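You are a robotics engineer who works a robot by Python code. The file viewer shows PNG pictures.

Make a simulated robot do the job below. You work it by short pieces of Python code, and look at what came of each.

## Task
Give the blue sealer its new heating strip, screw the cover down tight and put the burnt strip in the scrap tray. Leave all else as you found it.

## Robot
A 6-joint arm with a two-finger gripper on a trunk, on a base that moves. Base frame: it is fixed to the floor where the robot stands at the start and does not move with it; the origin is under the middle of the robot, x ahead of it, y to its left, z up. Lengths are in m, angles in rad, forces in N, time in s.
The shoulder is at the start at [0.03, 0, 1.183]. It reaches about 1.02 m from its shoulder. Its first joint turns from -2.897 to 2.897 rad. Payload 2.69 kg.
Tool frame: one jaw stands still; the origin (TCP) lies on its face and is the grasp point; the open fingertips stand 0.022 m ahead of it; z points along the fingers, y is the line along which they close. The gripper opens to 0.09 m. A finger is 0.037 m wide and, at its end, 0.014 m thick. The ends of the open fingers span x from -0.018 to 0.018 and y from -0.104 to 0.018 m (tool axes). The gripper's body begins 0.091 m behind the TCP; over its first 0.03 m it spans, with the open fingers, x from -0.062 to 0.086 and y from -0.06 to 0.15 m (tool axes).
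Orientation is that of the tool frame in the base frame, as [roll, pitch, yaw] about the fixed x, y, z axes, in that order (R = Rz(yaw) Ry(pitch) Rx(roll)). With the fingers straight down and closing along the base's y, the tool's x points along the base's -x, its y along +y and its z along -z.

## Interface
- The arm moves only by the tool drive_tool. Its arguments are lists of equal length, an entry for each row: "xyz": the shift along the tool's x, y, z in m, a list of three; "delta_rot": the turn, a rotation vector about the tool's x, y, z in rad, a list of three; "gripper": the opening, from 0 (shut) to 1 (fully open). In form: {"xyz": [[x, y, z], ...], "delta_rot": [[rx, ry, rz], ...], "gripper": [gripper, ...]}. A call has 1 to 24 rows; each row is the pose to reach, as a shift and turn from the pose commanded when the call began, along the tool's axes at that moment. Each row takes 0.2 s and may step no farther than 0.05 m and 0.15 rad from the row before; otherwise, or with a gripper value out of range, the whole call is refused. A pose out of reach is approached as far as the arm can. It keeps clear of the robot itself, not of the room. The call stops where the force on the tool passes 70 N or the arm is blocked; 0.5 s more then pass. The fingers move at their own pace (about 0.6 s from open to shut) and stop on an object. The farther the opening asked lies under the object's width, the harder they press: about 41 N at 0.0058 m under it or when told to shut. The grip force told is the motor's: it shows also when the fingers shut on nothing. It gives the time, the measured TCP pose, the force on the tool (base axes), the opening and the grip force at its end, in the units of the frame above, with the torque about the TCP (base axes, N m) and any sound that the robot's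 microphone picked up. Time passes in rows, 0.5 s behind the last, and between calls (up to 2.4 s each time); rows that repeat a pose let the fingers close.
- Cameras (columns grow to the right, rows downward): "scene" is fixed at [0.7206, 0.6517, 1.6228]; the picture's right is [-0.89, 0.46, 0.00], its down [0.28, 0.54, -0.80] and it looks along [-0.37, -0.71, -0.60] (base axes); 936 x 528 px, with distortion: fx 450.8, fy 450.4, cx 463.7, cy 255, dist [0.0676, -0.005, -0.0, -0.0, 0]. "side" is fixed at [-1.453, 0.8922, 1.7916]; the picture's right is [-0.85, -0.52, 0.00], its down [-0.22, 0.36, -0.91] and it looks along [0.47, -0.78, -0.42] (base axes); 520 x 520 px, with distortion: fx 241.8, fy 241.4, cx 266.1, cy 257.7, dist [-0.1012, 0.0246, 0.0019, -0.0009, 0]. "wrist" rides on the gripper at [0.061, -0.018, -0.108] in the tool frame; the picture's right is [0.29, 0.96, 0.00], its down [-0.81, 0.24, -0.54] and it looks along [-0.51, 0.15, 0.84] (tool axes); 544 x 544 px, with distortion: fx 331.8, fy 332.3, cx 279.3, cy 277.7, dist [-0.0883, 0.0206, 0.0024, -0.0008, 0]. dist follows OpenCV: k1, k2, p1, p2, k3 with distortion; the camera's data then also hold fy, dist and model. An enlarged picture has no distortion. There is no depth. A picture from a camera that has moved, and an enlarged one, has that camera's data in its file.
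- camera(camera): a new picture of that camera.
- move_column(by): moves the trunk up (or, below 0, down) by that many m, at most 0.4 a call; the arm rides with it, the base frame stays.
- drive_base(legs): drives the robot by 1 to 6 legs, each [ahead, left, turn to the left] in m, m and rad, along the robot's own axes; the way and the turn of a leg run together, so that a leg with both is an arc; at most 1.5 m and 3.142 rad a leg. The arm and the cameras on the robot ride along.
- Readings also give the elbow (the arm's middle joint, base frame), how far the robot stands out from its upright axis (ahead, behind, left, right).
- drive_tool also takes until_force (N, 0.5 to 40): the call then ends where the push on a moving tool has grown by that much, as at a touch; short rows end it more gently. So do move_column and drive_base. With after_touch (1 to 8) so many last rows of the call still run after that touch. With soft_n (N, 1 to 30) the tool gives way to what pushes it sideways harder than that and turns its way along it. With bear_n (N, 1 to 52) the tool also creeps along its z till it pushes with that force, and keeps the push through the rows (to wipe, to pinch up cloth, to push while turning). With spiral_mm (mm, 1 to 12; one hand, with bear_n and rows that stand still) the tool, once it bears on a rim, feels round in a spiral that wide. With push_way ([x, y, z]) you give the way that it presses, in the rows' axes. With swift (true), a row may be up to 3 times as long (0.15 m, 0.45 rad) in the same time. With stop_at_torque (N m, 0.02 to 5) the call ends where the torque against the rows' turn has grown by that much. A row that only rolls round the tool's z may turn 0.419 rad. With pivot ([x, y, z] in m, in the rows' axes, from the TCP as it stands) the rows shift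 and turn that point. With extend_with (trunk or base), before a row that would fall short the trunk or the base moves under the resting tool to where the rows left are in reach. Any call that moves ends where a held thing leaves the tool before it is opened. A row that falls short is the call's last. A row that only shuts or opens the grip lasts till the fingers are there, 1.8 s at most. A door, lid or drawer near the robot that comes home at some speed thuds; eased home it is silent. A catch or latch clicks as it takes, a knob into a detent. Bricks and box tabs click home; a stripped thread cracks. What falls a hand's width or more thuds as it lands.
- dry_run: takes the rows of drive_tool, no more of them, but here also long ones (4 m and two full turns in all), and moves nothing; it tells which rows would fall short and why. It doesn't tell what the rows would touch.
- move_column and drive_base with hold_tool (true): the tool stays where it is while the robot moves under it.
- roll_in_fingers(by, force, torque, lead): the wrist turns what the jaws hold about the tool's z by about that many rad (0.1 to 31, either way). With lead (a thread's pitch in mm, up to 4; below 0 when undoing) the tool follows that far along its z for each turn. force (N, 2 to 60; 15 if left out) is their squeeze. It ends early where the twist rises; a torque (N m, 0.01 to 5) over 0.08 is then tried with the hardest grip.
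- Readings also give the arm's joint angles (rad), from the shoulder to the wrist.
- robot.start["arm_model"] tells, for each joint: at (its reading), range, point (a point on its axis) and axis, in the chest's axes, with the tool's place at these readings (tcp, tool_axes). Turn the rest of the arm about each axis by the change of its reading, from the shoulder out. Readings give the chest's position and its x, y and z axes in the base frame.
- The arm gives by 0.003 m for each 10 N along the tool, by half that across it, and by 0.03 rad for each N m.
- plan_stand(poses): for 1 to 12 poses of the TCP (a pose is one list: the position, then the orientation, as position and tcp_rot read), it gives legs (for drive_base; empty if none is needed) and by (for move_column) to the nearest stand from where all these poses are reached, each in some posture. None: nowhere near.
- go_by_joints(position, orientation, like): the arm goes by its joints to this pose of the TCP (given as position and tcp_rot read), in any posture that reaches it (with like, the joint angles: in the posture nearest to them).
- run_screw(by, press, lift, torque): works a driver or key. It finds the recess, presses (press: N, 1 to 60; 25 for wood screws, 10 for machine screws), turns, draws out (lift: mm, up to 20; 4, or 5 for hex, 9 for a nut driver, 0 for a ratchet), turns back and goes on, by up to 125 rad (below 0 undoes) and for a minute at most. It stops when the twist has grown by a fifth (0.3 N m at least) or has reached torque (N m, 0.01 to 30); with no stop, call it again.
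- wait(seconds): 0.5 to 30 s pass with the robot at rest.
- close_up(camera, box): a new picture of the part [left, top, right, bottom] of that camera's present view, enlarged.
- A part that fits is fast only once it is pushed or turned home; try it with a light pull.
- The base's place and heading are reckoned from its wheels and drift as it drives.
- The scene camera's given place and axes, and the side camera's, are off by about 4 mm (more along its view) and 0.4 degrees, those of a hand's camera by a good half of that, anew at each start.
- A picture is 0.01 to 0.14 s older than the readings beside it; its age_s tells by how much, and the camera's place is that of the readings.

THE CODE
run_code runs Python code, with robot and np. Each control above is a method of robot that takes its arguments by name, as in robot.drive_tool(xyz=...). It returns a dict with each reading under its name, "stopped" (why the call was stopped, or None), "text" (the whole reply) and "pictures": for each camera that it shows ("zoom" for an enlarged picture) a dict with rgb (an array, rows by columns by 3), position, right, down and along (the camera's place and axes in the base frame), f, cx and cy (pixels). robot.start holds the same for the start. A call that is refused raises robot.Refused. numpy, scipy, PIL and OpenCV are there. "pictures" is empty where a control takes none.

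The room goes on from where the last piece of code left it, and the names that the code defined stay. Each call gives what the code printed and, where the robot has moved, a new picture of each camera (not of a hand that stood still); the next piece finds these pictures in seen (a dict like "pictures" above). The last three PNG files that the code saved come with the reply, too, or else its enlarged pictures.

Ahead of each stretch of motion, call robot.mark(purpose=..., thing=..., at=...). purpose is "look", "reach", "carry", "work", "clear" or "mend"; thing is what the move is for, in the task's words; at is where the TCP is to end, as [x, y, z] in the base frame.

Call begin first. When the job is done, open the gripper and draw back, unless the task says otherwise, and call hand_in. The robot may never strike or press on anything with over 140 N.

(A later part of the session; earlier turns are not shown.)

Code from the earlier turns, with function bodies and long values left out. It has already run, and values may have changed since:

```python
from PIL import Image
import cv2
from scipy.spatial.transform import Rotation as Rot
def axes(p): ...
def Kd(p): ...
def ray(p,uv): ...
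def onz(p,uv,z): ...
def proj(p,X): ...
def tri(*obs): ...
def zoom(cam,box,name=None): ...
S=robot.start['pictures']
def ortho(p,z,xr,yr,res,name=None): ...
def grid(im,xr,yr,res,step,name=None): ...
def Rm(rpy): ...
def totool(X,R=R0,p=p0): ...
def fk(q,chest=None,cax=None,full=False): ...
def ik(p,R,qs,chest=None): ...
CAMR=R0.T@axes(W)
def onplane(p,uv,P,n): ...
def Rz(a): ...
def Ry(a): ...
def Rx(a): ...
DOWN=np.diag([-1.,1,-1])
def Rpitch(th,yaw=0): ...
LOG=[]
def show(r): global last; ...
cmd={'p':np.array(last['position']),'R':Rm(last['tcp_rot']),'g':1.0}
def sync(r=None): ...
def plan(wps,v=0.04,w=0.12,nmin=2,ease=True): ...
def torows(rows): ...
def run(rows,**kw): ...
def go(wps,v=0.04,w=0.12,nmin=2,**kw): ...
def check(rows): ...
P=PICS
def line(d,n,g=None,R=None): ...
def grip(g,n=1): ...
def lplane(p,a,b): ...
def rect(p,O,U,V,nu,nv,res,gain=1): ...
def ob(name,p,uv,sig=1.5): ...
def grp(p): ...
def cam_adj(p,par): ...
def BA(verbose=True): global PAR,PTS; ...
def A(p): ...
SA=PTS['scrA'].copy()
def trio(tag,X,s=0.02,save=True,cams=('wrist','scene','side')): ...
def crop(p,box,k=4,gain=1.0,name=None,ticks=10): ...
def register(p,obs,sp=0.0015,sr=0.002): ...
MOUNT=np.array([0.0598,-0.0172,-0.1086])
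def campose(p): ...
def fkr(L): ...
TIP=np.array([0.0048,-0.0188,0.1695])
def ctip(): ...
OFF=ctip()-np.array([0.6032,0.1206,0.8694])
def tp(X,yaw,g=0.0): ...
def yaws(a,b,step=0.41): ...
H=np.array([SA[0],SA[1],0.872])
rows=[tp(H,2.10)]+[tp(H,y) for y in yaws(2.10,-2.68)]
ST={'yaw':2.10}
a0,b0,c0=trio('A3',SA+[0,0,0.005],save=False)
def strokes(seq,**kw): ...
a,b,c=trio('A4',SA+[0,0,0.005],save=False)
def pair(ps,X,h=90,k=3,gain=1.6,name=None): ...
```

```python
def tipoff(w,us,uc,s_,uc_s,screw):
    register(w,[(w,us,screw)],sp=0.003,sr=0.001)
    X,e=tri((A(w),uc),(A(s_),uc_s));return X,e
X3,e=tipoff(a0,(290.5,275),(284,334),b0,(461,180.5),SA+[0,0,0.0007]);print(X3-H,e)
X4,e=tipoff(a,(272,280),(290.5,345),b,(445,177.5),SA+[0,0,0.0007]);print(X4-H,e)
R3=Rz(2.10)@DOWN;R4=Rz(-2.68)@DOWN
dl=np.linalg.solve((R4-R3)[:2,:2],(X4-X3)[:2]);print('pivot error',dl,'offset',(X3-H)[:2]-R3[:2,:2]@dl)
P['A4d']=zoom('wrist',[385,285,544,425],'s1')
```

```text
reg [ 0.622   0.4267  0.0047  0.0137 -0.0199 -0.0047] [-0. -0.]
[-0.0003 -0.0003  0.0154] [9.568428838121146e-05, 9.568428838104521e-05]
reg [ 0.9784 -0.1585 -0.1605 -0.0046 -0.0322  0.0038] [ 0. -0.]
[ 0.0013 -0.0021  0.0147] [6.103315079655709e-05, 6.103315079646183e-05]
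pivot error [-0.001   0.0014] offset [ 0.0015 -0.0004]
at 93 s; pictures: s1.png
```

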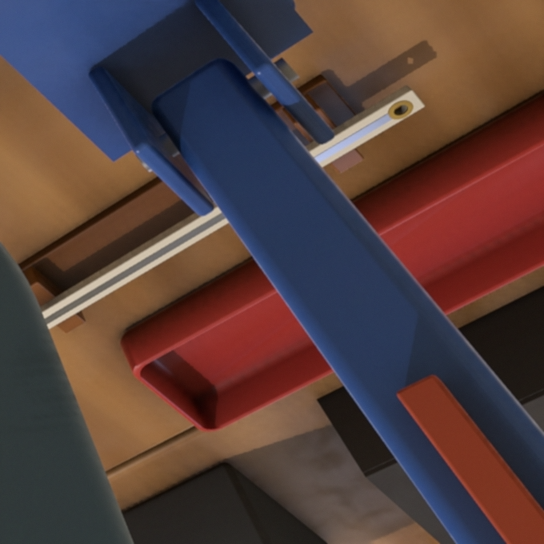

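```python
TIP=np.array([0.0040,-0.0178,0.1695])
OFF=ctip()-(H+[0.0012,-0.0018,-0.0005]);print(OFF)
Y0=-2.45
def at(S_,z): return np.array([S_[0],S_[1],z])
r=strokes([(at(SA,0.870),-2.57),(at(SA,0.8685),Y0)]+[(at(SA,z),Y0) for z in np.arange(0.867,0.8595,-0.001)],until_force=4)
print(np.array(r['position'])+Rm(r['tcp_rot'])@TIP)
a,b,c=trio('A5',SA+[0,0,0.005],save=False)
pair([a,b],SA+[0,0,0.008],name='s1');
```

```text
[-0.0025  0.001   0.0011]
t 95.1 stopped stopped in row 10: the force on the tool changed by as much as was asked; the commanded pose now lies on the row's line, as far along as the tool got pos [0.6128, 0.1041, 1.033] rot [-3.14, 0.0, 0.691] F [0.1, 0.1, 0.4] T [-0.04, 0.08, -0.04] w 0.0322 g 40.8 q [0.066, 0.496, 0.0, 1.899, 0.0, 0.747, 2.384]
  >> ["joints allow a turn about the tool's z of: [0.524, -5.411]", "stopped in row 10: the force on the tool changed by as much as was asked; the commanded pose now lies on the row's line, as far along as the tool got"]
[0.6044 0.1206 0.8635]
at 95 s; pictures: scene, wrist, side, s1.png
```

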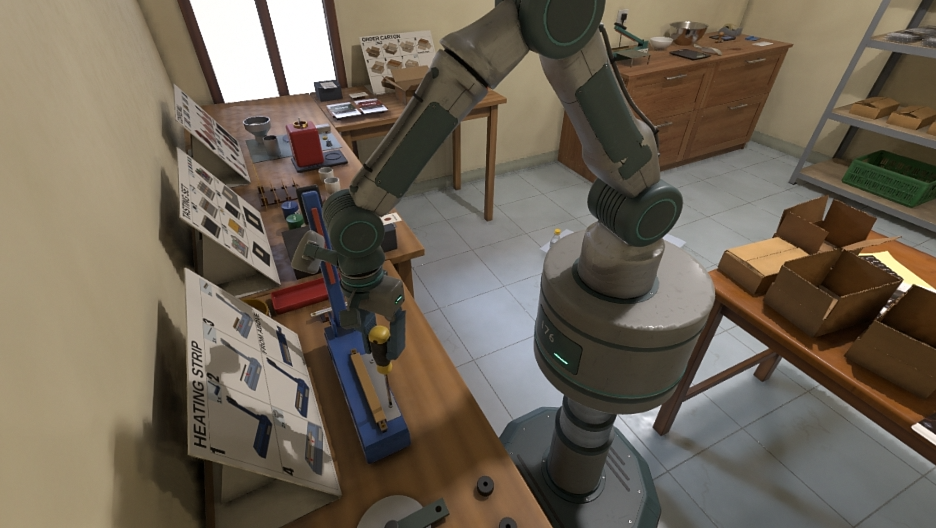

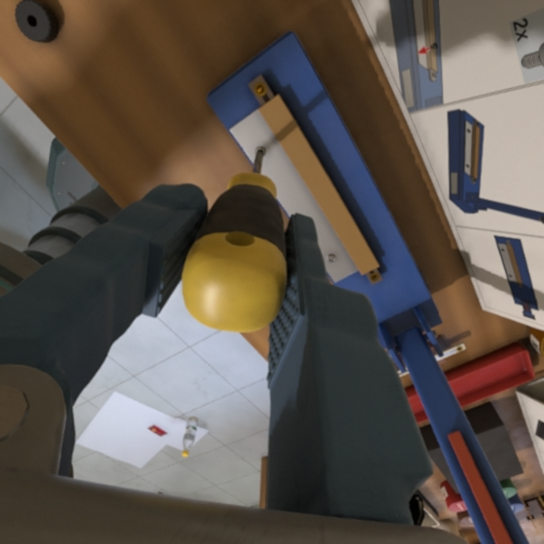

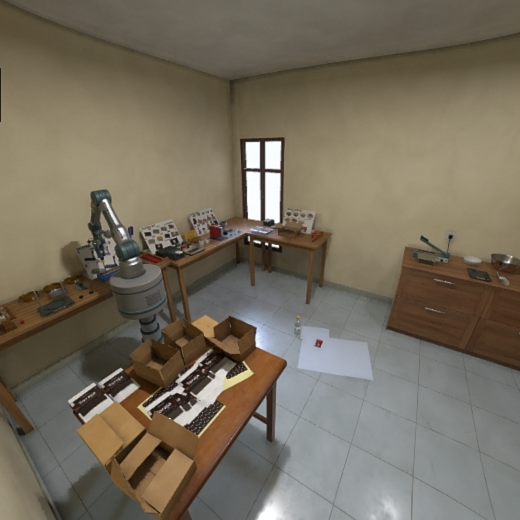

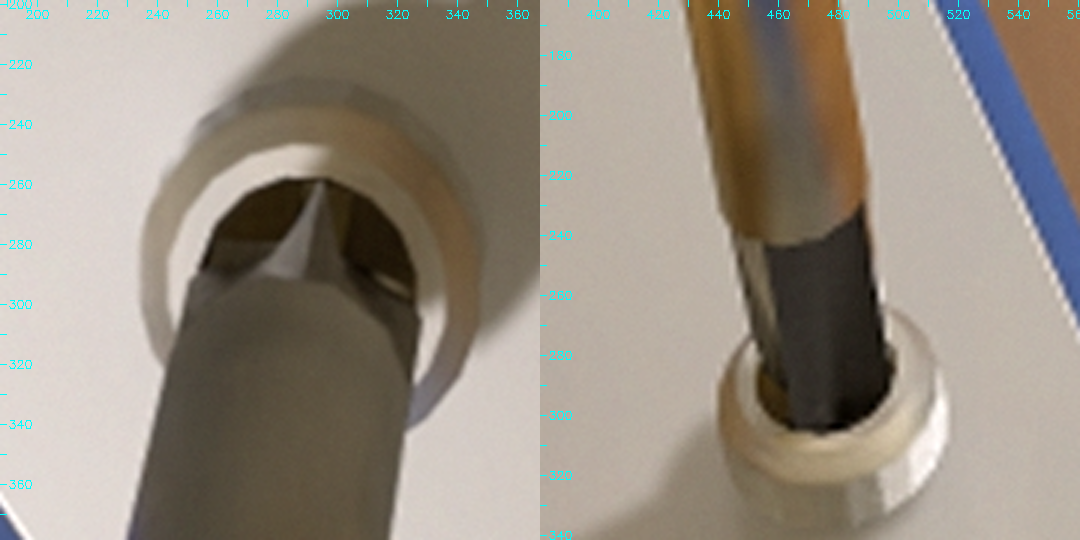

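```python
zs=0.8628   # tip height when just seated
cmd['p'],cmd['R'],_=tp(at(SA,0.8626),Y0);ST['yaw']=Y0
PITCH=0.0008/(2*np.pi)
Y1=Y0+1.5*np.pi+0.04
r=strokes([(at(SA,zs-0.0012+PITCH*(y-Y0)),y) for y in yaws(Y0,Y1,0.33)],swift=True)
a,b,c=trio('A6',SA+[0,0,0.005],save=False)
pair([a,b],SA+[0,0,0.008],name='s1');
```

```text
t 98.8 stopped None pos [0.5887, 0.1118, 1.0326] rot [-3.141, 0.009, -0.834] F [-1.0, 0.9, 4.5] T [0.14, 0.17, 0.02] w 0.0322 g 40.9 q [0.056, 0.454, 0.0, 1.976, 0.01, 0.717, -2.372]
  >> ["joints allow a turn about the tool's z of: [5.236, -0.524]"]
at 99 s; pictures: scene, wrist, side, s1.png
```

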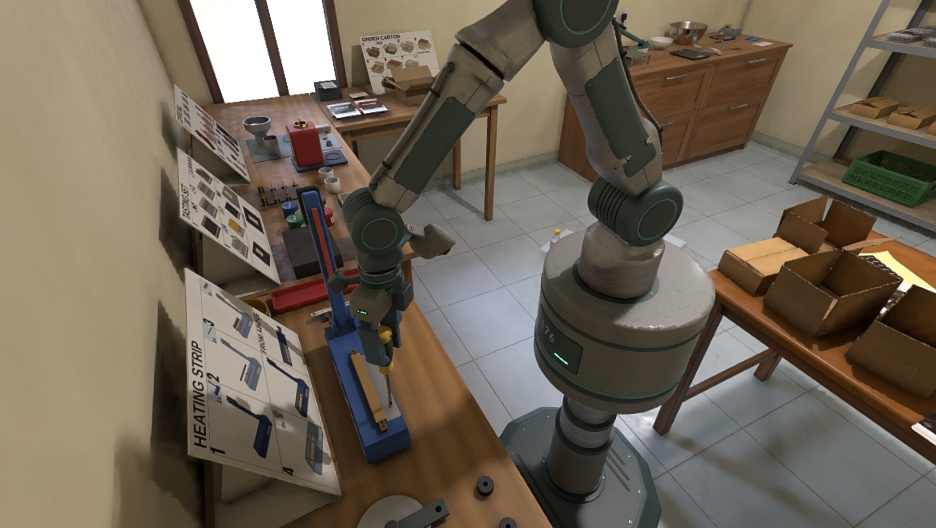

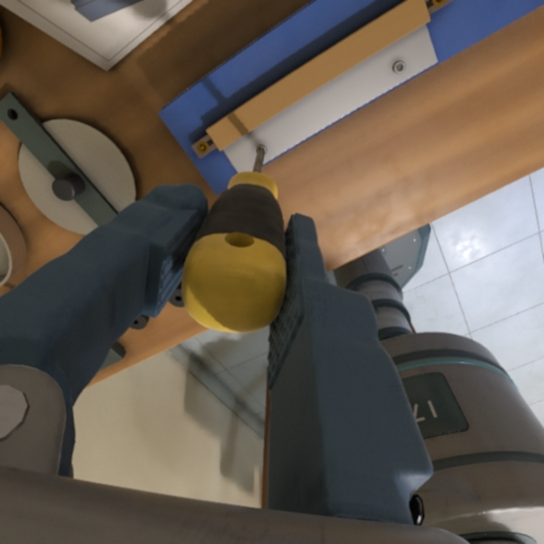

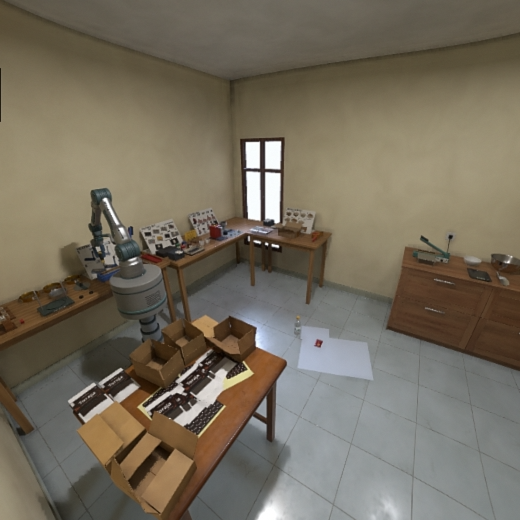

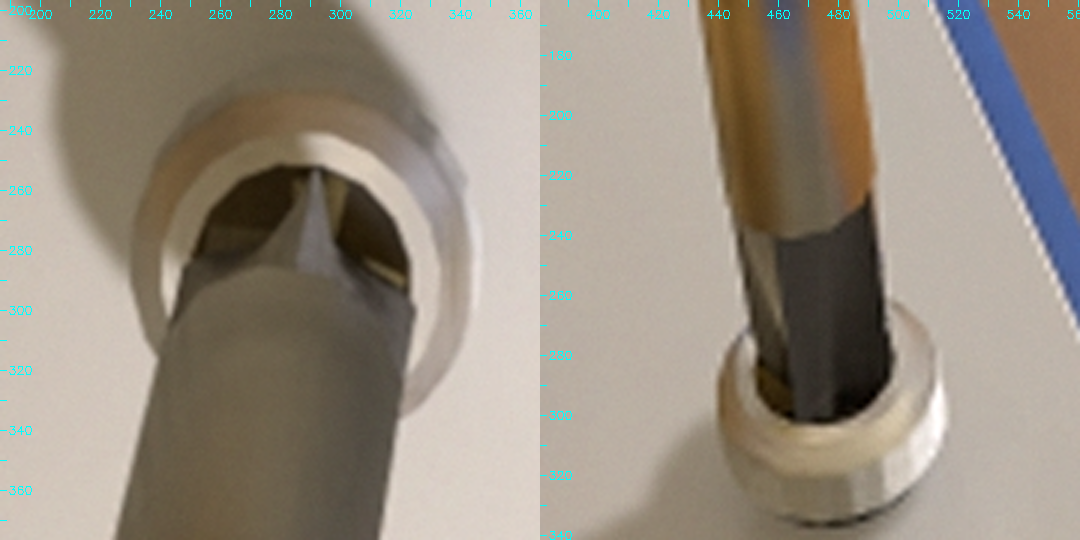

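```python
zs+=0.0006
BOX={}
def scz(S_,tag):
    if tag not in BOX:
        u=proj(A(S['scene']),np.array(S_)+[0,0,0.005])[0];BOX[tag]=[int(u[0]-15),int(u[1]-15),int(u[0]+15),int(u[1]+15)]
    return zoom('scene',BOX[tag])
def headrise(p,ref,S_,zref,rng=(-0.002,0.012)):
    """height of the head over S_, by matching its front rim with the picture ref (rise zref)"""
    u=proj(A(ref),np.array(S_)+[0,0,zref])[0]
    def patch(q,u): return cv2.getRectSubPix(q['rgb'].astype('f4').mean(2),(64,22),(float(u[0]+3),float(u[1]+29)))
    T=patch(ref,u);T=T-T.mean();best=[]
    dz=np.arange(rng[0],rng[1],0.00005);U=proj(A(p),np.array(S_)+dz[:,None]*[0,0,1])
    for v in U:
        Q=patch(p,v);Q=Q-Q.mean();best.append((T*Q).sum()/np.sqrt((T*T).sum()*(Q*Q).sum()))
    i=int(np.argmax(best));return dz[i],best[i]
REF=P['A6scene']
def back(S_,zs,y_from,y_to,lift=0.006):
    Hh=at(S_,zs+lift)
    return strokes([(at(S_,zs+lift*0.6),y_from),(Hh,y_from)]+[(Hh,y) for y in yaws(y_from,y_to,0.42)],swift=True)
def turn(S_,zs,y_from,y_to,press=0.0012,step=0.33,pitch=PITCH):
    return strokes([(at(S_,zs+0.002),y_from),(at(S_,zs-press*0.5),y_from),(at(S_,zs-press),y_from)]+[(at(S_,zs-press+pitch*(y-y_from)),y) for y in yaws(y_from,y_to,step)],swift=True)
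_show=show
def show(r):
    global last
    last=r; LOG.append({k:v for k,v in r.items() if k!='pictures'})
    print('t',r.get('clock'),'pos',r['position'],'rot',r['tcp_rot'],'F',r['ft_force'],'T',r['torque'],'w',r['gripper_width'],'g',r['grip_force'])
    known=('clock','position','tcp_rot','ft_force','torque','gripper_width','grip_force','joint','elbow','trunk travel','robot x','stands out','chest ')
    ex=[l for l in r['text'].split('\n') if not l.startswith(known)]
    if ex: print('  >>',ex)
    return r
ims=[];rise=0.0013
for k in range(4):
    r=back(SA,zs,Y1,Y0)
    if r['stopped']: break
    h=scz(SA,'A')
    r=turn(SA,zs,Y0,Y1)
    if r['stopped']: break
    s_=scz(SA,'A');nr,q_=headrise(s_,REF,SA,0.0013);print('  rise',round(nr*1e3,2),round(q_,2))
    ims.append(np.vstack([pair([h],SA+[0,0,0.008],k=1.5),pair([s_],SA+[0,0,0.008],k=1.5)]))
    ok=abs(nr-rise-0.0006)<0.0003;zs+=nr-rise;rise=nr
    if not ok: break
Image.fromarray(np.hstack(ims)).save('s1.png')
```

```text
t 102.4 pos [0.6114, 0.1049, 1.0396] rot [-3.139, 0.003, 0.694] F [-0.1, -0.4, -0.8] T [0.02, 0.02, -0.01] w 0.0315 g 41.4
t 106.8 pos [0.5876, 0.1121, 1.035] rot [-3.136, 0.012, -0.839] F [-0.6, 2.0, 0.1] T [0.37, 0.16, 0.06] w 0.0315 g 40.9
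  rise 1.7 0.99
t 110.4 pos [0.6119, 0.1055, 1.04] rot [-3.141, 0.006, 0.697] F [0.7, 0.2, -2.0] T [0.0, 0.0, -0.02] w 0.0315 g 40.9
t 114.7 pos [0.5885, 0.113, 1.0379] rot [3.141, 0.006, -0.84] F [-1.6, 1.1, 11.4] T [0.14, 0.12, 0.07] w 0.0315 g 40.5
  rise 2.35 0.95
t 118.3 pos [0.6124, 0.1052, 1.041] rot [3.135, 0.003, 0.698] F [-0.4, -0.9, -0.7] T [0.04, -0.04, 0.0] w 0.0315 g 40.6
t 122.6 pos [0.5881, 0.1128, 1.0349] rot [-3.141, -0.005, -0.838] F [-0.6, -0.6, -0.7] T [-0.15, -0.06, 0.03] w 0.0315 g 41.1
  rise 2.4 0.95
at 123 s; pictures: scene, wrist, side, s1.png
```

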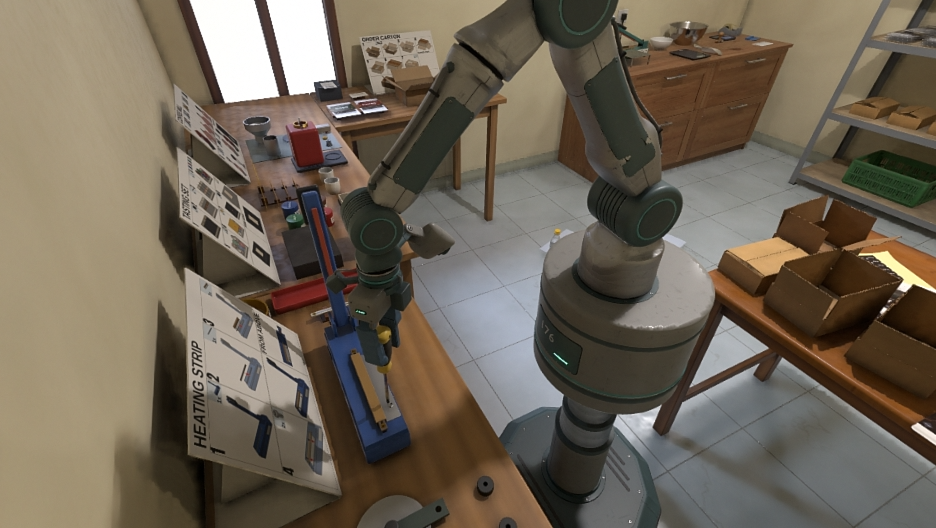

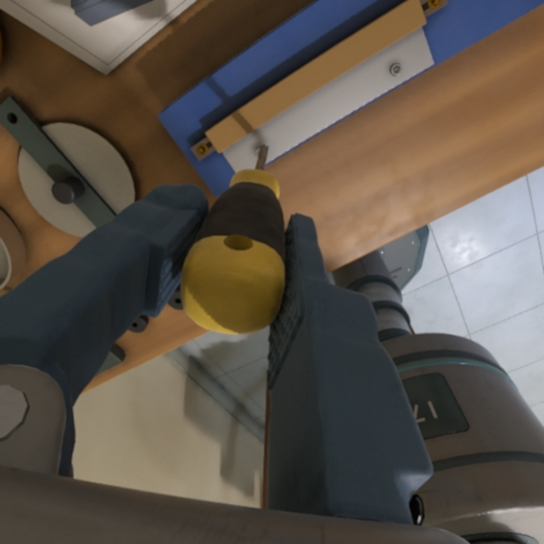

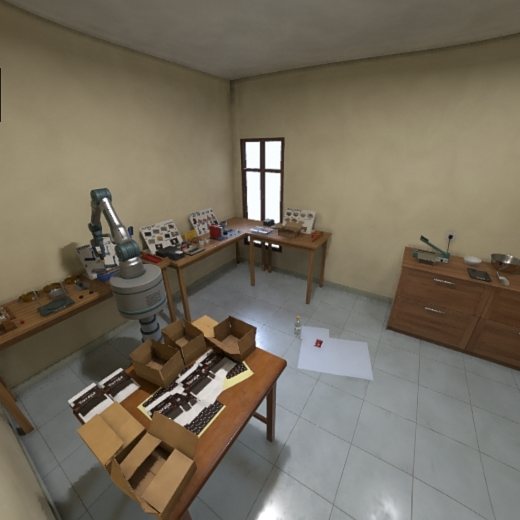

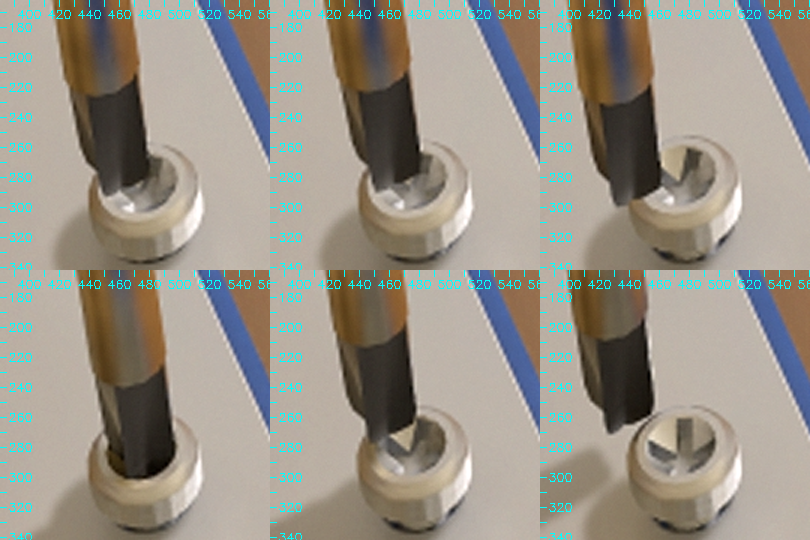

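```python
from scipy.ndimage import map_coordinates, gaussian_filter
WB=[232,118,292,178]
def norm(p,uv): return (np.array(uv,float)-[p['cx'],p['cy']])/p['f']
def pix(p,n): return np.array(n)*p['f']+[p['cx'],p['cy']]
def grads(p,s=1.3):
    I=np.log(p['rgb'].astype(float)+12)
    return [gaussian_filter(I[...,c],s,order=(0,1)) for c in range(3)],[gaussian_filter(I[...,c],s,order=(1,0)) for c in range(3)]
def escore(G,pts,nrm,offs,wt=None):
    Q=pts[None]+offs[:,None];co=[Q[...,1].ravel(),Q[...,0].ravel()];tot=0;tan=0
    for gx,gy in zip(*G):
        a_=map_coordinates(gx,co,order=1).reshape(Q.shape[:2]);b_=map_coordinates(gy,co,order=1).reshape(Q.shape[:2])
        tot=tot+(a_*nrm[:,0]+b_*nrm[:,1])**2;tan=tan+(-a_*nrm[:,1]+b_*nrm[:,0])**2
    v=np.tanh(np.maximum(np.sqrt(tot)-np.sqrt(tan),0)/0.08)
    return v.mean(1) if wt is None else v@wt/wt.sum()
def search(G,pts,nrm,R_,wt=None):
    g=np.arange(-R_,R_+.1,1.5);offs=np.stack(np.meshgrid(g,g),-1).reshape(-1,2)
    o=offs[np.argmax(escore(G,pts,nrm,offs,wt))]
    g=np.arange(-2,2.1,0.4);offs=o+np.stack(np.meshgrid(g,g),-1).reshape(-1,2);s=escore(G,pts,nrm,offs,wt)
    return offs[np.argmax(s)],s.max()
def sample(poly,ds=3):
    pts=[];nr=[]
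    for a_,b_ in zip(poly[:-1],poly[1:]):
        d=b_-a_;L=np.linalg.norm(d);n=max(1,int(L/ds))
        for t in (np.arange(n)+.5)/n: pts.append(a_+d*t);nr.append([-d[1]/L,d[0]/L])
    return np.array(pts),np.array(nr)
BIT=[norm(a0,[(222,415),(246,308),(248,294),(276,288),(294,262),(298,286),(324,301),(327,308),(313,420)]),norm(a0,[(246,315),(255,304),(268,297),(288,295),(302,299),(316,311),(323,328)])]
COLN=norm(a0,(284,334))
def circ(p,X,r,dz=0,a0_=-125,a1_=125):
    t=np.linspace(0,2*np.pi,73);U=proj(p,np.array(X)+[0,0,dz]+r*np.c_[np.cos(t),np.sin(t),0*t])
    pts,nr=sample(U,99);c=proj(p,X)[0];ang=np.degrees(np.arctan2(pts[:,0]-c[0],-(pts[:,1]-c[1])))-9
    m=(ang>a0_)&(ang<a1_);return pts[m],nr[m]
def look(head,ztip,name=None):
    """head: centre of the head's top; returns the tip's xy offset from it, the bit's place in the picture, scores, picture"""
    w=zoom('wrist',WB);PAR.pop(grp(w),None);wa=A(w);G=grads(w)
    L=[sample(pix(w,b_)) for b_ in BIT];bp=np.vstack([l[0] for l in L]);bn=np.vstack([l[1] for l in L])
    ob_,sb=search(G,bp,bn,70)
    L=[circ(wa,head,0.0029),circ(wa,head,0.0038),circ(wa,head,0.00475,-0.0012)];cp=np.vstack([l[0] for l in L]);cn=np.vstack([l[1] for l in L])
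    oc,sc=search(G,cp,cn,55)
    uc=pix(w,COLN)+ob_;us=proj(wa,head)[0]+oc
    off=onz(wa,uc,ztip+0.0152)-onz(wa,us,head[2])
    im=np.clip(w['rgb'].astype(float)*1.4,0,255).astype('u1')
    for q in (bp+ob_)[::2]: cv2.circle(im,(int(round(q[0])),int(round(q[1]))),1,(255,0,0),-1)
    for q in (cp+oc)[::3]: cv2.circle(im,(int(round(q[0])),int(round(q[1]))),1,(0,255,0),-1)
    c=np.clip(us.astype(int),110,434);im=im[c[1]-100:c[1]+110,c[0]-100:c[0]+100]
    if name: Image.fromarray(cv2.resize(im,None,fx=3,fy=3)).save(name+'.png')
    return off[:2],norm(w,uc),(round(sb,2),round(sc,2)),im,w,us
def coltool(n,z=0.1543):
    Rc=CAMR@Rot.from_rotvec(PAR['mount'][3:]).as_matrix();o=MOUNT+CAMR@PAR['mount'][:3]
    v=Rc@np.r_[n,1];return o+v*(z-o[2])/v[2]
off,cn,sc,im,w,us=look(SA+[0,0,rise],zs-0.0006,'s1')
print(off,sc,coltool(cn),coltool(COLN),coltool(norm(P['A1wrist'],(297,307))))
zz=zoom('wrist',[160,130,370,340],'s2')
```

```text
[ 0.0024 -0.006 ] (np.float64(0.7), np.float64(0.39)) [ 0.0098 -0.0137  0.1543] [ 0.0041 -0.0161  0.1543] [ 0.0047 -0.018   0.1543]
at 123 s; pictures: s1.png, s2.png
```

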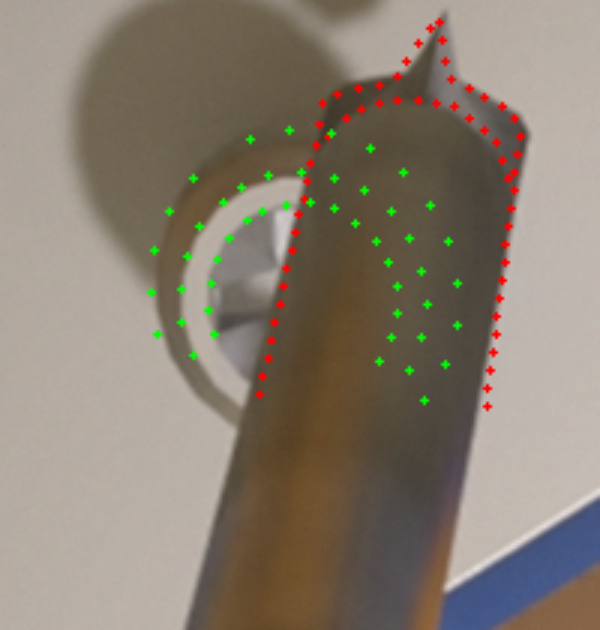

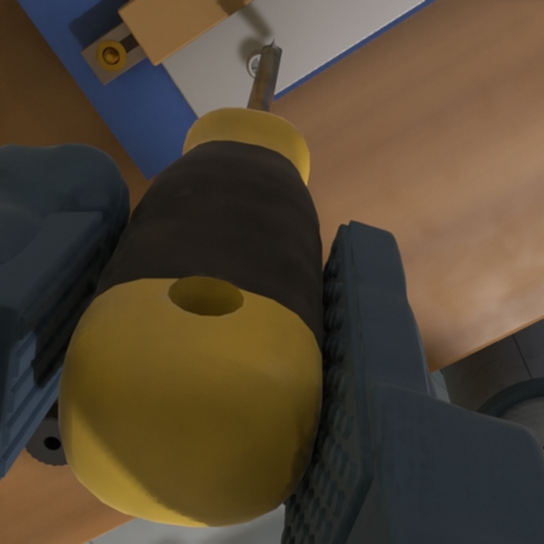

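```python
def retip(cn,actual):
    global TIP,OFF
    c=coltool(cn);TIP=np.r_[np.array([0.0040,-0.0178])+1.1*(c[:2]-[0.0041,-0.0161]),0.1695]
    OFF=np.r_[(ctip()-actual)[:2],OFF[2]]
def czt(): return (ctip()-OFF)[2]
retip(cn,np.r_[SA[:2]+off,0]);print(TIP,OFF,czt())
robot.mark(purpose='mend',thing='front cover screw',at=tp(at(SA,zs+0.008),-2.3)[0].tolist())
cur=ctip()-OFF;Hh=at(SA,zs+0.008)
r=strokes([(cur+[0,0,0.005],Y1),(at(cur,Hh[2]),Y1)]+[(Hh,y) for y in yaws(Y1,-2.3,0.36)],swift=True)
def phase(w,us,head):
    wa=A(w);G=grads(w,1.0);c=onz(wa,us,head[2]);out=[]
    for ph in np.radians(np.arange(0,90,1.5)):
        L=[]
        for k in range(4):
            e=np.array([np.cos(ph+k*np.pi/2),np.sin(ph+k*np.pi/2),0]);n=np.array([-e[1],e[0],0])
            for s_ in(-1,1): L.append(sample(proj(wa,[c+e*0.0008+n*s_*0.00068+[0,0,-0.0024],c+e*0.0027+n*s_*0.00068]),2))
        pts=np.vstack([l[0] for l in L]);nr=np.vstack([l[1] for l in L]);m=pts[:,1]<us[1]+8
        out.append((escore(G,pts[m],nr[m],np.zeros((1,2)))[0],ph))
    return max(out)
off,cn,sc,im,w,us=look(SA+[0,0,rise],czt(),'s1');print(off,sc,coltool(cn))
print(phase(w,us,SA+[0,0,rise]),'A3',phase(a0,np.array([290.5,275]),SA+[0,0,0.0007]),'A4',phase(P['A4wrist'],np.array([272,280]),SA+[0,0,0.0007]),2.26%(np.pi/2))
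h=scz(SA,'A');pair([h],SA+[0,0,0.01],name='s2');print(proj(A(h),np.r_[SA[:2]+off,czt()+0.0152]))
```

```text
[ 0.0102 -0.0152  0.1695] [-0.0028  0.0007  0.0011] 0.8638550929581789
t 126.4 pos [0.6084, 0.1049, 1.0433] rot [3.14, 0.008, 0.846] F [0.0, 0.4, -1.1] T [-0.01, 0.01, 0.03] w 0.0315 g 41.1
[-0.0005  0.0005] (np.float64(0.74), np.float64(0.67)) [ 0.0098 -0.0137  0.1543]
(np.float64(0.49797530829464626), np.float64(1.1257373675363425)) A3 (np.float64(0.25123269086612054), np.float64(0.8115781021773633)) A4 (np.float64(0.2913796783888762), np.float64(0.6544984694978736)) 0.6892036732051032
[[465.9605 183.1147]]
at 126 s; pictures: scene, wrist, side, s1.png, s2.png
```

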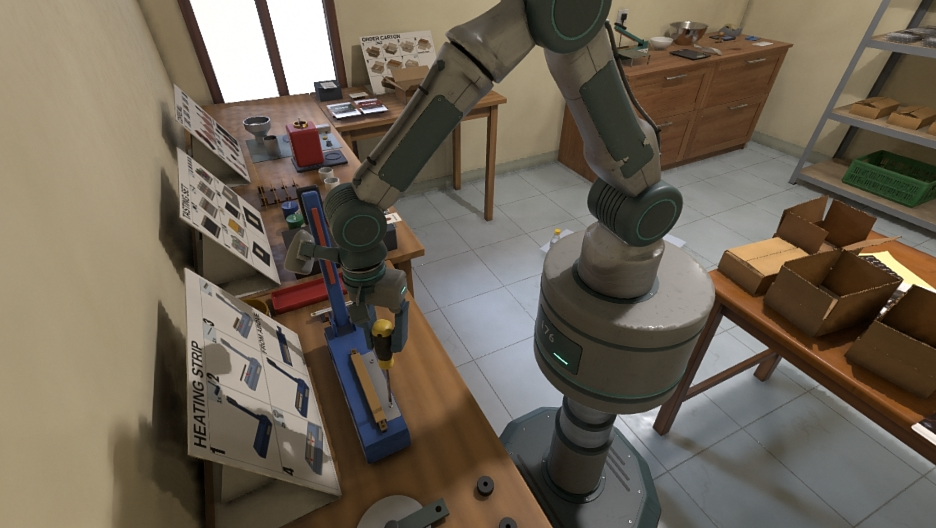

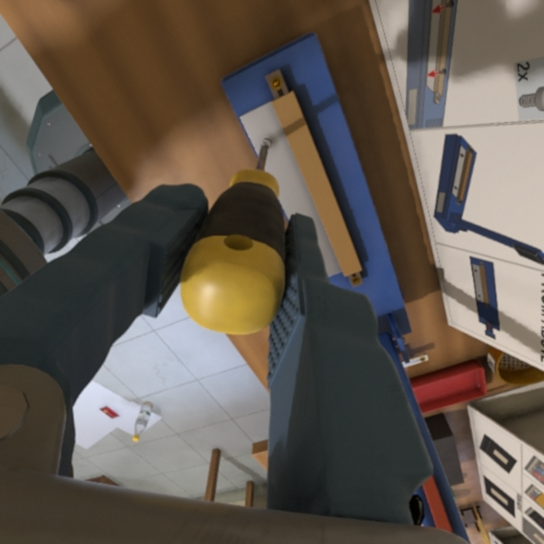

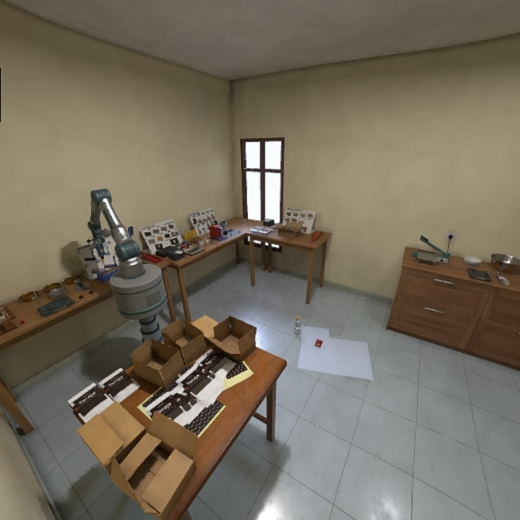

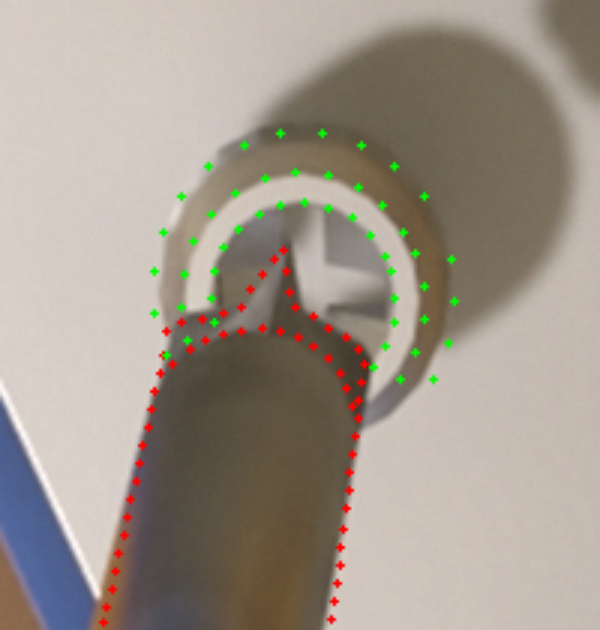

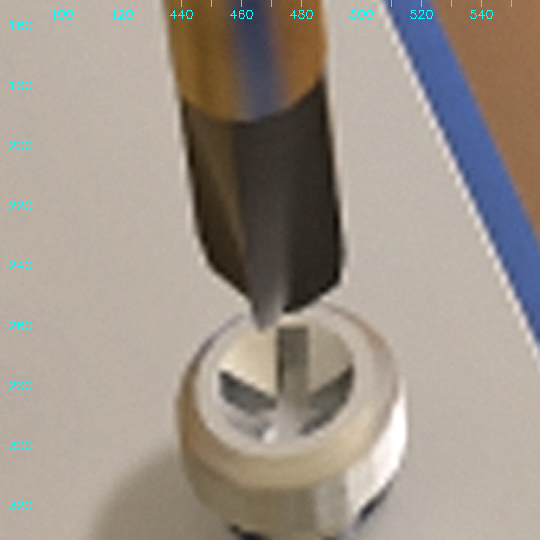

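```python
def seat(head,off,yaw,force=4,deep=0.007):
    """centre on the head by the measured offset and feel down into the recess"""
    global OFF
    cur=ctip()-OFF
    OFF=OFF+np.r_[cur[:2]-(head[:2]+off),0]
    z0=cur[2];y0=ST['yaw'];n=max(1,int(np.ceil(abs(yaw-y0)/0.14)))
    z1=min(z0,head[2]+0.002)
    seq=[(at(head,z0+(z1-z0)*(i+1)/n),y0+(yaw-y0)*(i+1)/n) for i in range(n)]
    seq+=[(at(head,z),yaw) for z in np.arange(z1-0.002,head[2]-deep-0.002,-0.002)]
    r=strokes(seq,until_force=force)
    zc=(np.array(r['position'])+Rm(r['tcp_rot'])@TIP)[2]
    OFF[2]=zc-(head[2]-0.0035)
    cmd['p'],cmd['R'],_=tp(at(head,head[2]-0.0035),yaw);ST['yaw']=yaw
    return r
def turn(head,y_to,press=0.0016,step=0.215,pitch=PITCH,**kw):
    y0=ST['yaw'];z=head[2]-0.0035-press
    return strokes([(at(head,z),y0)]+[(at(head,z+pitch*(y-y0)),y) for y in yaws(y0,y_to,step)],swift=True,**kw)
def back(head,y_to,lift=0.004):
    Hh=at(head,head[2]+lift);y0=ST['yaw']
    return strokes([(at(head,head[2]),y0),(Hh,y0)]+[(Hh,y) for y in yaws(y0,y_to,0.40)],swift=True)
robot.mark(purpose='work',thing='front cover screw',at=tp(at(SA,0.866),0)[0].tolist())
head=SA+[0,0,rise]
off,cn,sc,im,w,us=look(head,czt()+0.002);print(off)
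r=seat(head,off,-2.10,deep=0.009)
off,cn,sc,im1,w,us=look(head,czt());print('seated',off,sc,coltool(cn))
h1=scz(SA,'A')
if np.linalg.norm(off)<0.001:
    r=turn(head,2.3)
    off,cn,sc,im2,w,us=look(head+[0,0,0.0006],head[2]-0.003);print('end',off,sc,coltool(cn))
    h2=scz(SA,'A');print(headrise(h2,REF,SA,0.0013))
    Image.fromarray(np.hstack([im1,im2])).save('s1.png');pair([h1,h2],SA+[0,0,0.01],k=2,name='s2')
```

```text
[-0.0003  0.0008]
t 128.1 pos [0.6123, 0.1032, 1.0358] rot [-3.14, 0.001, 1.039] F [0.2, -0.1, -0.4] T [0.0, 0.05, 0.0] w 0.0315 g 41.4
  >> ["stopped in row 6: the force on the tool changed by as much as was asked; the commanded pose now lies on the row's line, as far along as the tool got"]
seated [-0.0001 -0.0002] (np.float64(0.73), np.float64(0.55)) [ 0.0096 -0.0138  0.1543]
t 133.2 pos [0.5877, 0.1185, 1.0347] rot [3.139, 0.008, -0.841] F [-0.2, 1.5, -0.1] T [0.11, 0.11, 0.04] w 0.0315 g 40.8
end [-0.0001  0.0002] (np.float64(0.67), np.float64(0.56)) [ 0.0104 -0.0136  0.1543]
(np.float64(0.0029499999999999917), np.float32(0.93789065))
at 133 s; pictures: scene, wrist, side, s1.png, s2.png
```

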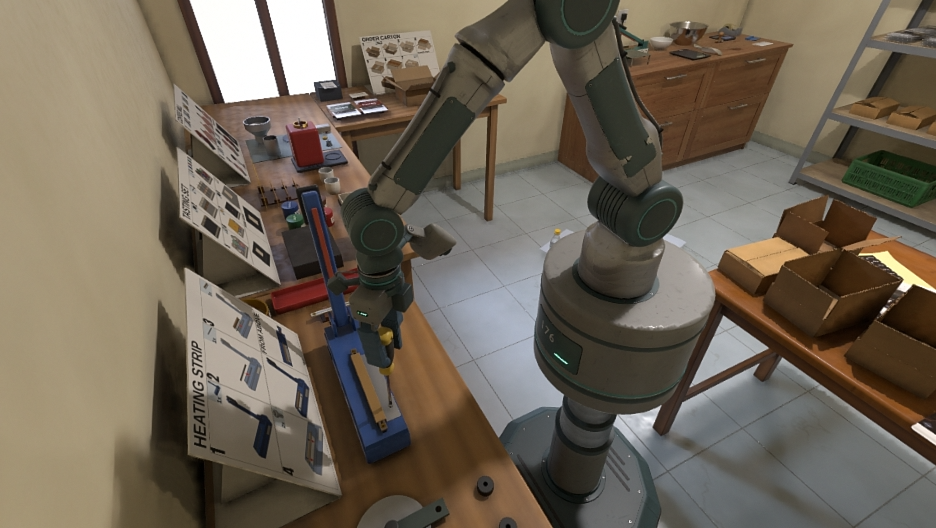

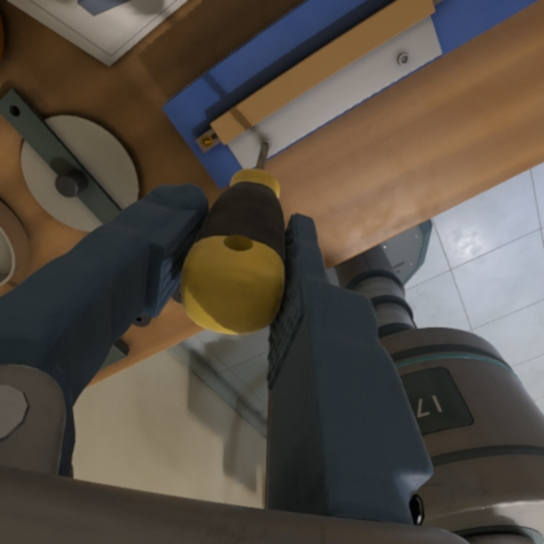

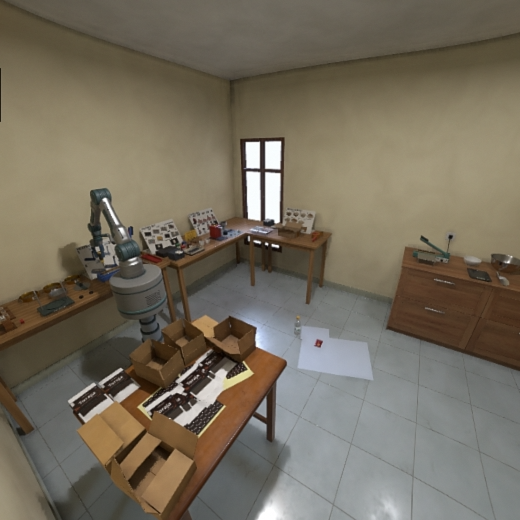

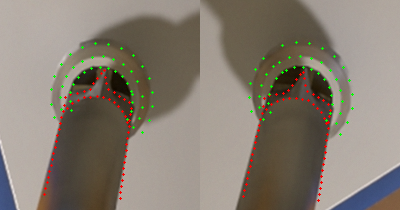

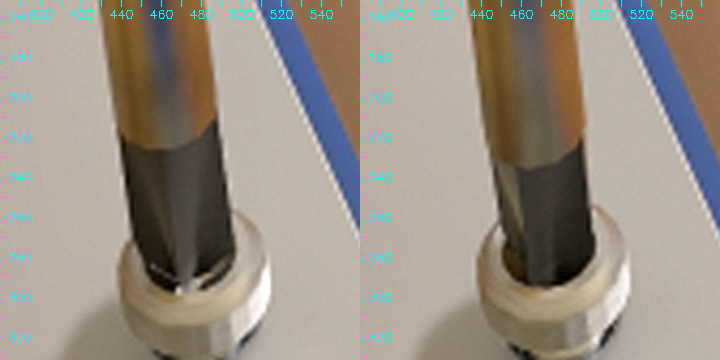

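```python
rise=0.00295
OFF[2]+=czt()-(SA[2]+rise-0.0035-0.0003)   # now just seated, about 1 N
ENDC=np.array([-0.0005,0.0005])
def fz(r): return r['ft_force'][2]+1.0
def flat(r):
    a_=Rm(r['tcp_rot'])@TIP;T=np.array(r['torque']);Fz=fz(r)
    return np.array([(T[1]+a_[0]*Fz)/a_[2],(a_[1]*Fz-T[0])/a_[2]])
def seatturn(head,off,y_in,y_to,press=0.0015,pitch=PITCH,n=21,**kw):
    global OFF
    OFF=OFF+np.r_[(ctip()-OFF)[:2]-(head[:2]+off),0]
    z=head[2]-0.0035
    s_=np.ones(n);s_[0]=0.4;s_[1]=0.8;s_[-1]=0.6;u=np.cumsum(s_)/s_.sum()
    seq=[(at(head,head[2]+0.0015),y_in),(at(head,z+0.0015),y_in),(at(head,z-press*0.7),y_in)]
    seq+=[(at(head[:2]+ENDC*t,z-press+pitch*(y_to-y_in)*t),y_in+(y_to-y_in)*t) for t in u]
    return strokes(seq,swift=True,**kw)
def cycles(S_,tag,ref,zref,N,y_in,y_to,press=0.0015):
    global rise,OFF,ENDC
    ims=[];sg=np.sign(y_to-y_in)
    for k in range(N):
        head=S_+[0,0,rise]
        if abs(ST['yaw']-y_in)>1:
            r=back(head,y_in)
            if r['stopped']: break
        off,cn,sc,im1,w,us=look(head,czt());print('  hover off',off*1e3,sc,coltool(cn)[:2]*1e3)
        if min(sc)<0.4 or np.linalg.norm(off)>0.005: ims.append(im1);break
        retip(cn,np.r_[head[:2]+off,0])
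        r=seatturn(head,off,y_in,y_to,press)
        if r['stopped']: break
        s_=scz(S_,tag);nr,q_=headrise(s_,ref,S_,zref)
        off,cn,sc,im2,w,us=look(S_+[0,0,nr],S_[2]+nr-0.0035)
        print('  rise',round(nr*1e3,2),round(q_,2),'end off',off*1e3,'Fz',fz(r),'Flat',flat(r))
        ims.append(np.vstack([im1,im2,cv2.resize(pair([s_],S_+[0,0,0.006],k=1),(200,200))]))
        ok=abs(nr-rise-PITCH*(y_to-y_in))<0.00025 and np.linalg.norm(off)<0.001;rise=nr
        if not ok: break
        OFF[2]+=np.clip(0.5*(fz(r)*0.0003-press),-0.0006,0.0006)
        ENDC=np.clip(ENDC+0.0004*flat(r),-0.002,0.002)
    if ims: Image.fromarray(np.hstack([np.pad(i,((0,620-i.shape[0]),(0,0),(0,0))) for i in ims])).save('s1.png')
cycles(SA,'A',REF,0.0013,4,Y0,Y1)
```

```text
t 136.8 pos [0.6058, 0.1034, 1.0438] rot [3.134, 0.004, 0.695] F [0.2, 0.8, -0.8] T [0.0, 0.02, -0.03] w 0.0315 g 40.7
  hover off [0.0574 0.1706] (np.float64(0.72), np.float64(0.68)) [ 10.4027 -13.5525]
t 142.1 pos [0.5865, 0.1201, 1.0361] rot [3.14, 0.01, -0.835] F [-1.9, 1.0, 4.0] T [0.19, 0.18, 0.03] w 0.0315 g 40.8
  rise 3.55 0.9 end off [-0.7883  0.9741] Fz 5.0 Flat [-1.5657  1.0306]
at 142 s; pictures: scene, wrist, side, s1.png
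```

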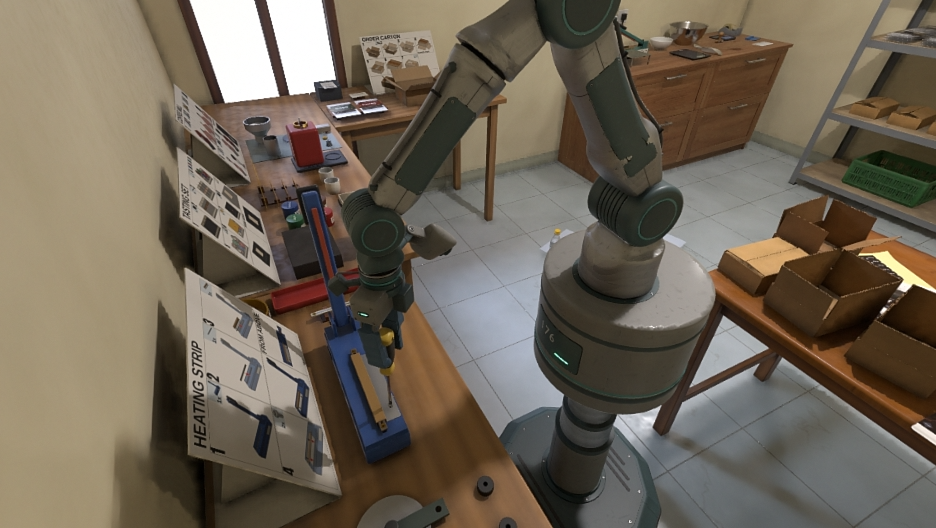

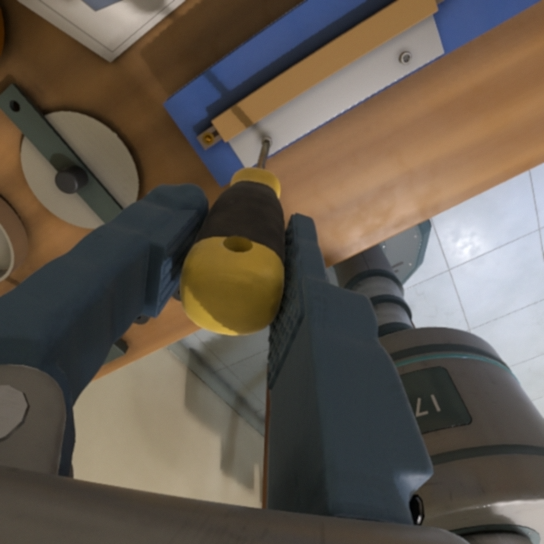

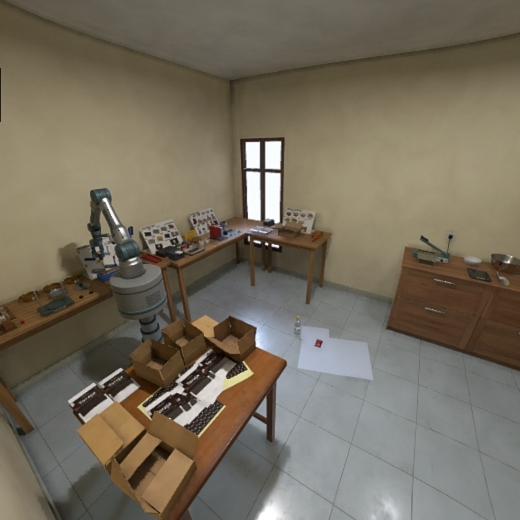

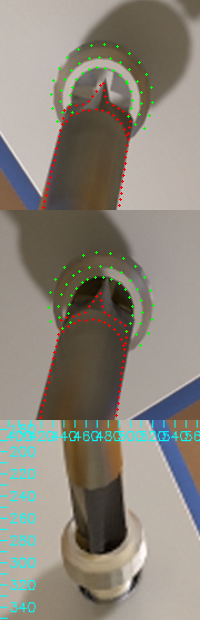

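```python
BIAS=np.array([0.0009,0.0005,0])
def seatturn(head,off,y_in,y_to,press=0.0015,pitch=PITCH,n=21,**kw):
    global OFF
    OFF=OFF+np.r_[(ctip()-OFF)[:2]-(head[:2]+off),0]
    z=head[2]-0.0035;sg=np.sign(y_to-y_in)
    s_=np.ones(n);s_[0]=0.4;s_[1]=0.8;s_[-1]=0.6;u=np.cumsum(s_)/s_.sum()
    e_=np.ones(n);e_[0]=0.5;e_[-2]=0.6;e_[-1]=0
    seq=[(at(head,head[2]+0.0015),y_in),(at(head,z+0.0015),y_in),(at(head,z-press*0.7),y_in)]
    for t,e in zip(u,e_):
        y=y_in+(y_to-y_in)*t
        seq.append((at(head[:2]+ENDC*t,z-press+pitch*(y_to-y_in)*t)+Rz(y)@DOWN@BIAS*e*sg,y))
    return strokes(seq,swift=True,**kw)
def cycles(S_,tag,ref,zref,N,y_in,y_to,press=0.0015):
    global rise,OFF,ENDC
    ims=[]
    for k in range(N):
        head=S_+[0,0,rise]
        if abs(ST['yaw']-y_in)>1:
            r=back(head,y_in)
            if r['stopped']: break
        off,cn,sc,im1,w,us=look(head,czt());print('  hover off',off*1e3,sc,coltool(cn)[:2]*1e3)
        if min(sc)<0.4 or np.linalg.norm(off)>0.005: ims.append(im1);break
        retip(cn,np.r_[head[:2]+off,0])
        r=seatturn(head,off,y_in,y_to,press)
        if r['stopped']: break
        s_=scz(S_,tag);nr,q_=headrise(s_,ref,S_,zref);P['last'+tag]=s_
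        off,cn,sc,im2,w,us=look(S_+[0,0,nr],S_[2]+nr-0.0035)
        print('  rise',round(nr*1e3,2),round(q_,2),'end off',off*1e3,coltool(cn)[:2]*1e3,'Fz',fz(r),'Flat',flat(r))
        ims.append(np.vstack([im1,im2,cv2.resize(pair([s_],S_+[0,0,0.006],k=1),(200,200))]))
        ok=abs(nr-rise-PITCH*(y_to-y_in))<0.00025 and np.linalg.norm(off)<0.002;rise=nr
        if not ok: break
        OFF[2]+=np.clip(0.5*(fz(r)*0.0003-press),-0.0006,0.0006)
        ENDC=np.clip(ENDC+0.0003*flat(r),-0.002,0.002)
    if ims: Image.fromarray(np.hstack([np.pad(i,((0,620-i.shape[0]),(0,0),(0,0))) for i in ims])).save('s1.png')
ENDC=np.array([-0.0008,0.0007])
cycles(SA,'A',REF,0.0013,3,Y0,Y1)
```

```text
t 145.7 pos [0.6064, 0.1018, 1.0436] rot [3.139, 0.003, 0.698] F [-0.1, 0.0, -0.8] T [-0.02, -0.05, -0.01] w 0.0315 g 41.3
  hover off [ 1.3526 -0.3573] (np.float64(0.56), np.float64(0.63)) [ 11.1966 -13.1878]
t 150.9 pos [0.5836, 0.1204, 1.0354] rot [-3.138, -0.005, -0.836] F [0.0, -0.7, 3.4] T [0.0, -0.05, 0.0] w 0.0315 g 41.4
  rise 3.6 0.76 end off [-0.9865  1.2112] [ 11.2505 -13.2391] Fz 4.4 Flat [-0.2182 -0.0209]
at 151 s; pictures: scene, wrist, side, s1.png
```

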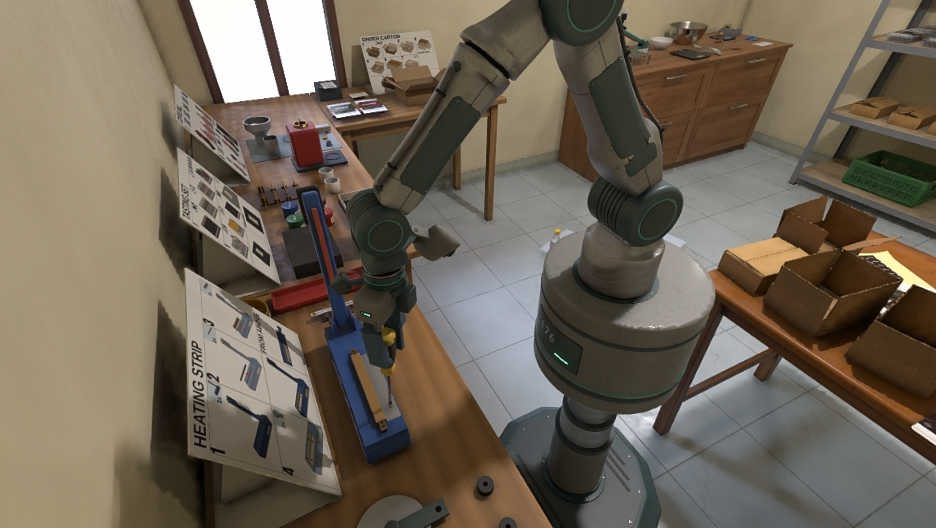

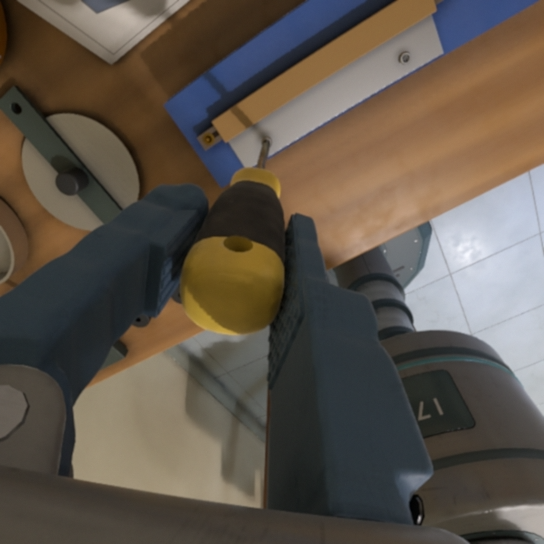

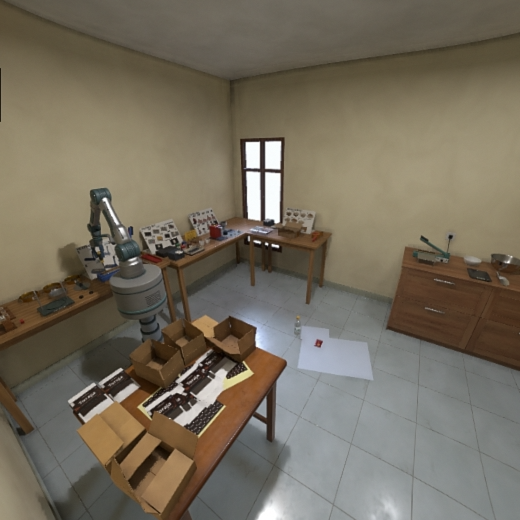

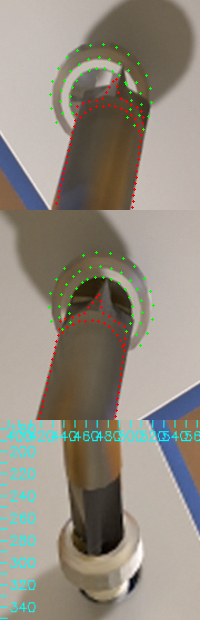

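```python
pair([h2,P['lastA']],SA+[0,0,0.003],h=85,k=3.5,name='s1')
zz=zoom('side',[99,272,111,284],'s2')
w=zoom('wrist',[245,122,285,162],'s3')
```

```text
at 151 s; pictures: s1.png, s2.png, s3.png
```

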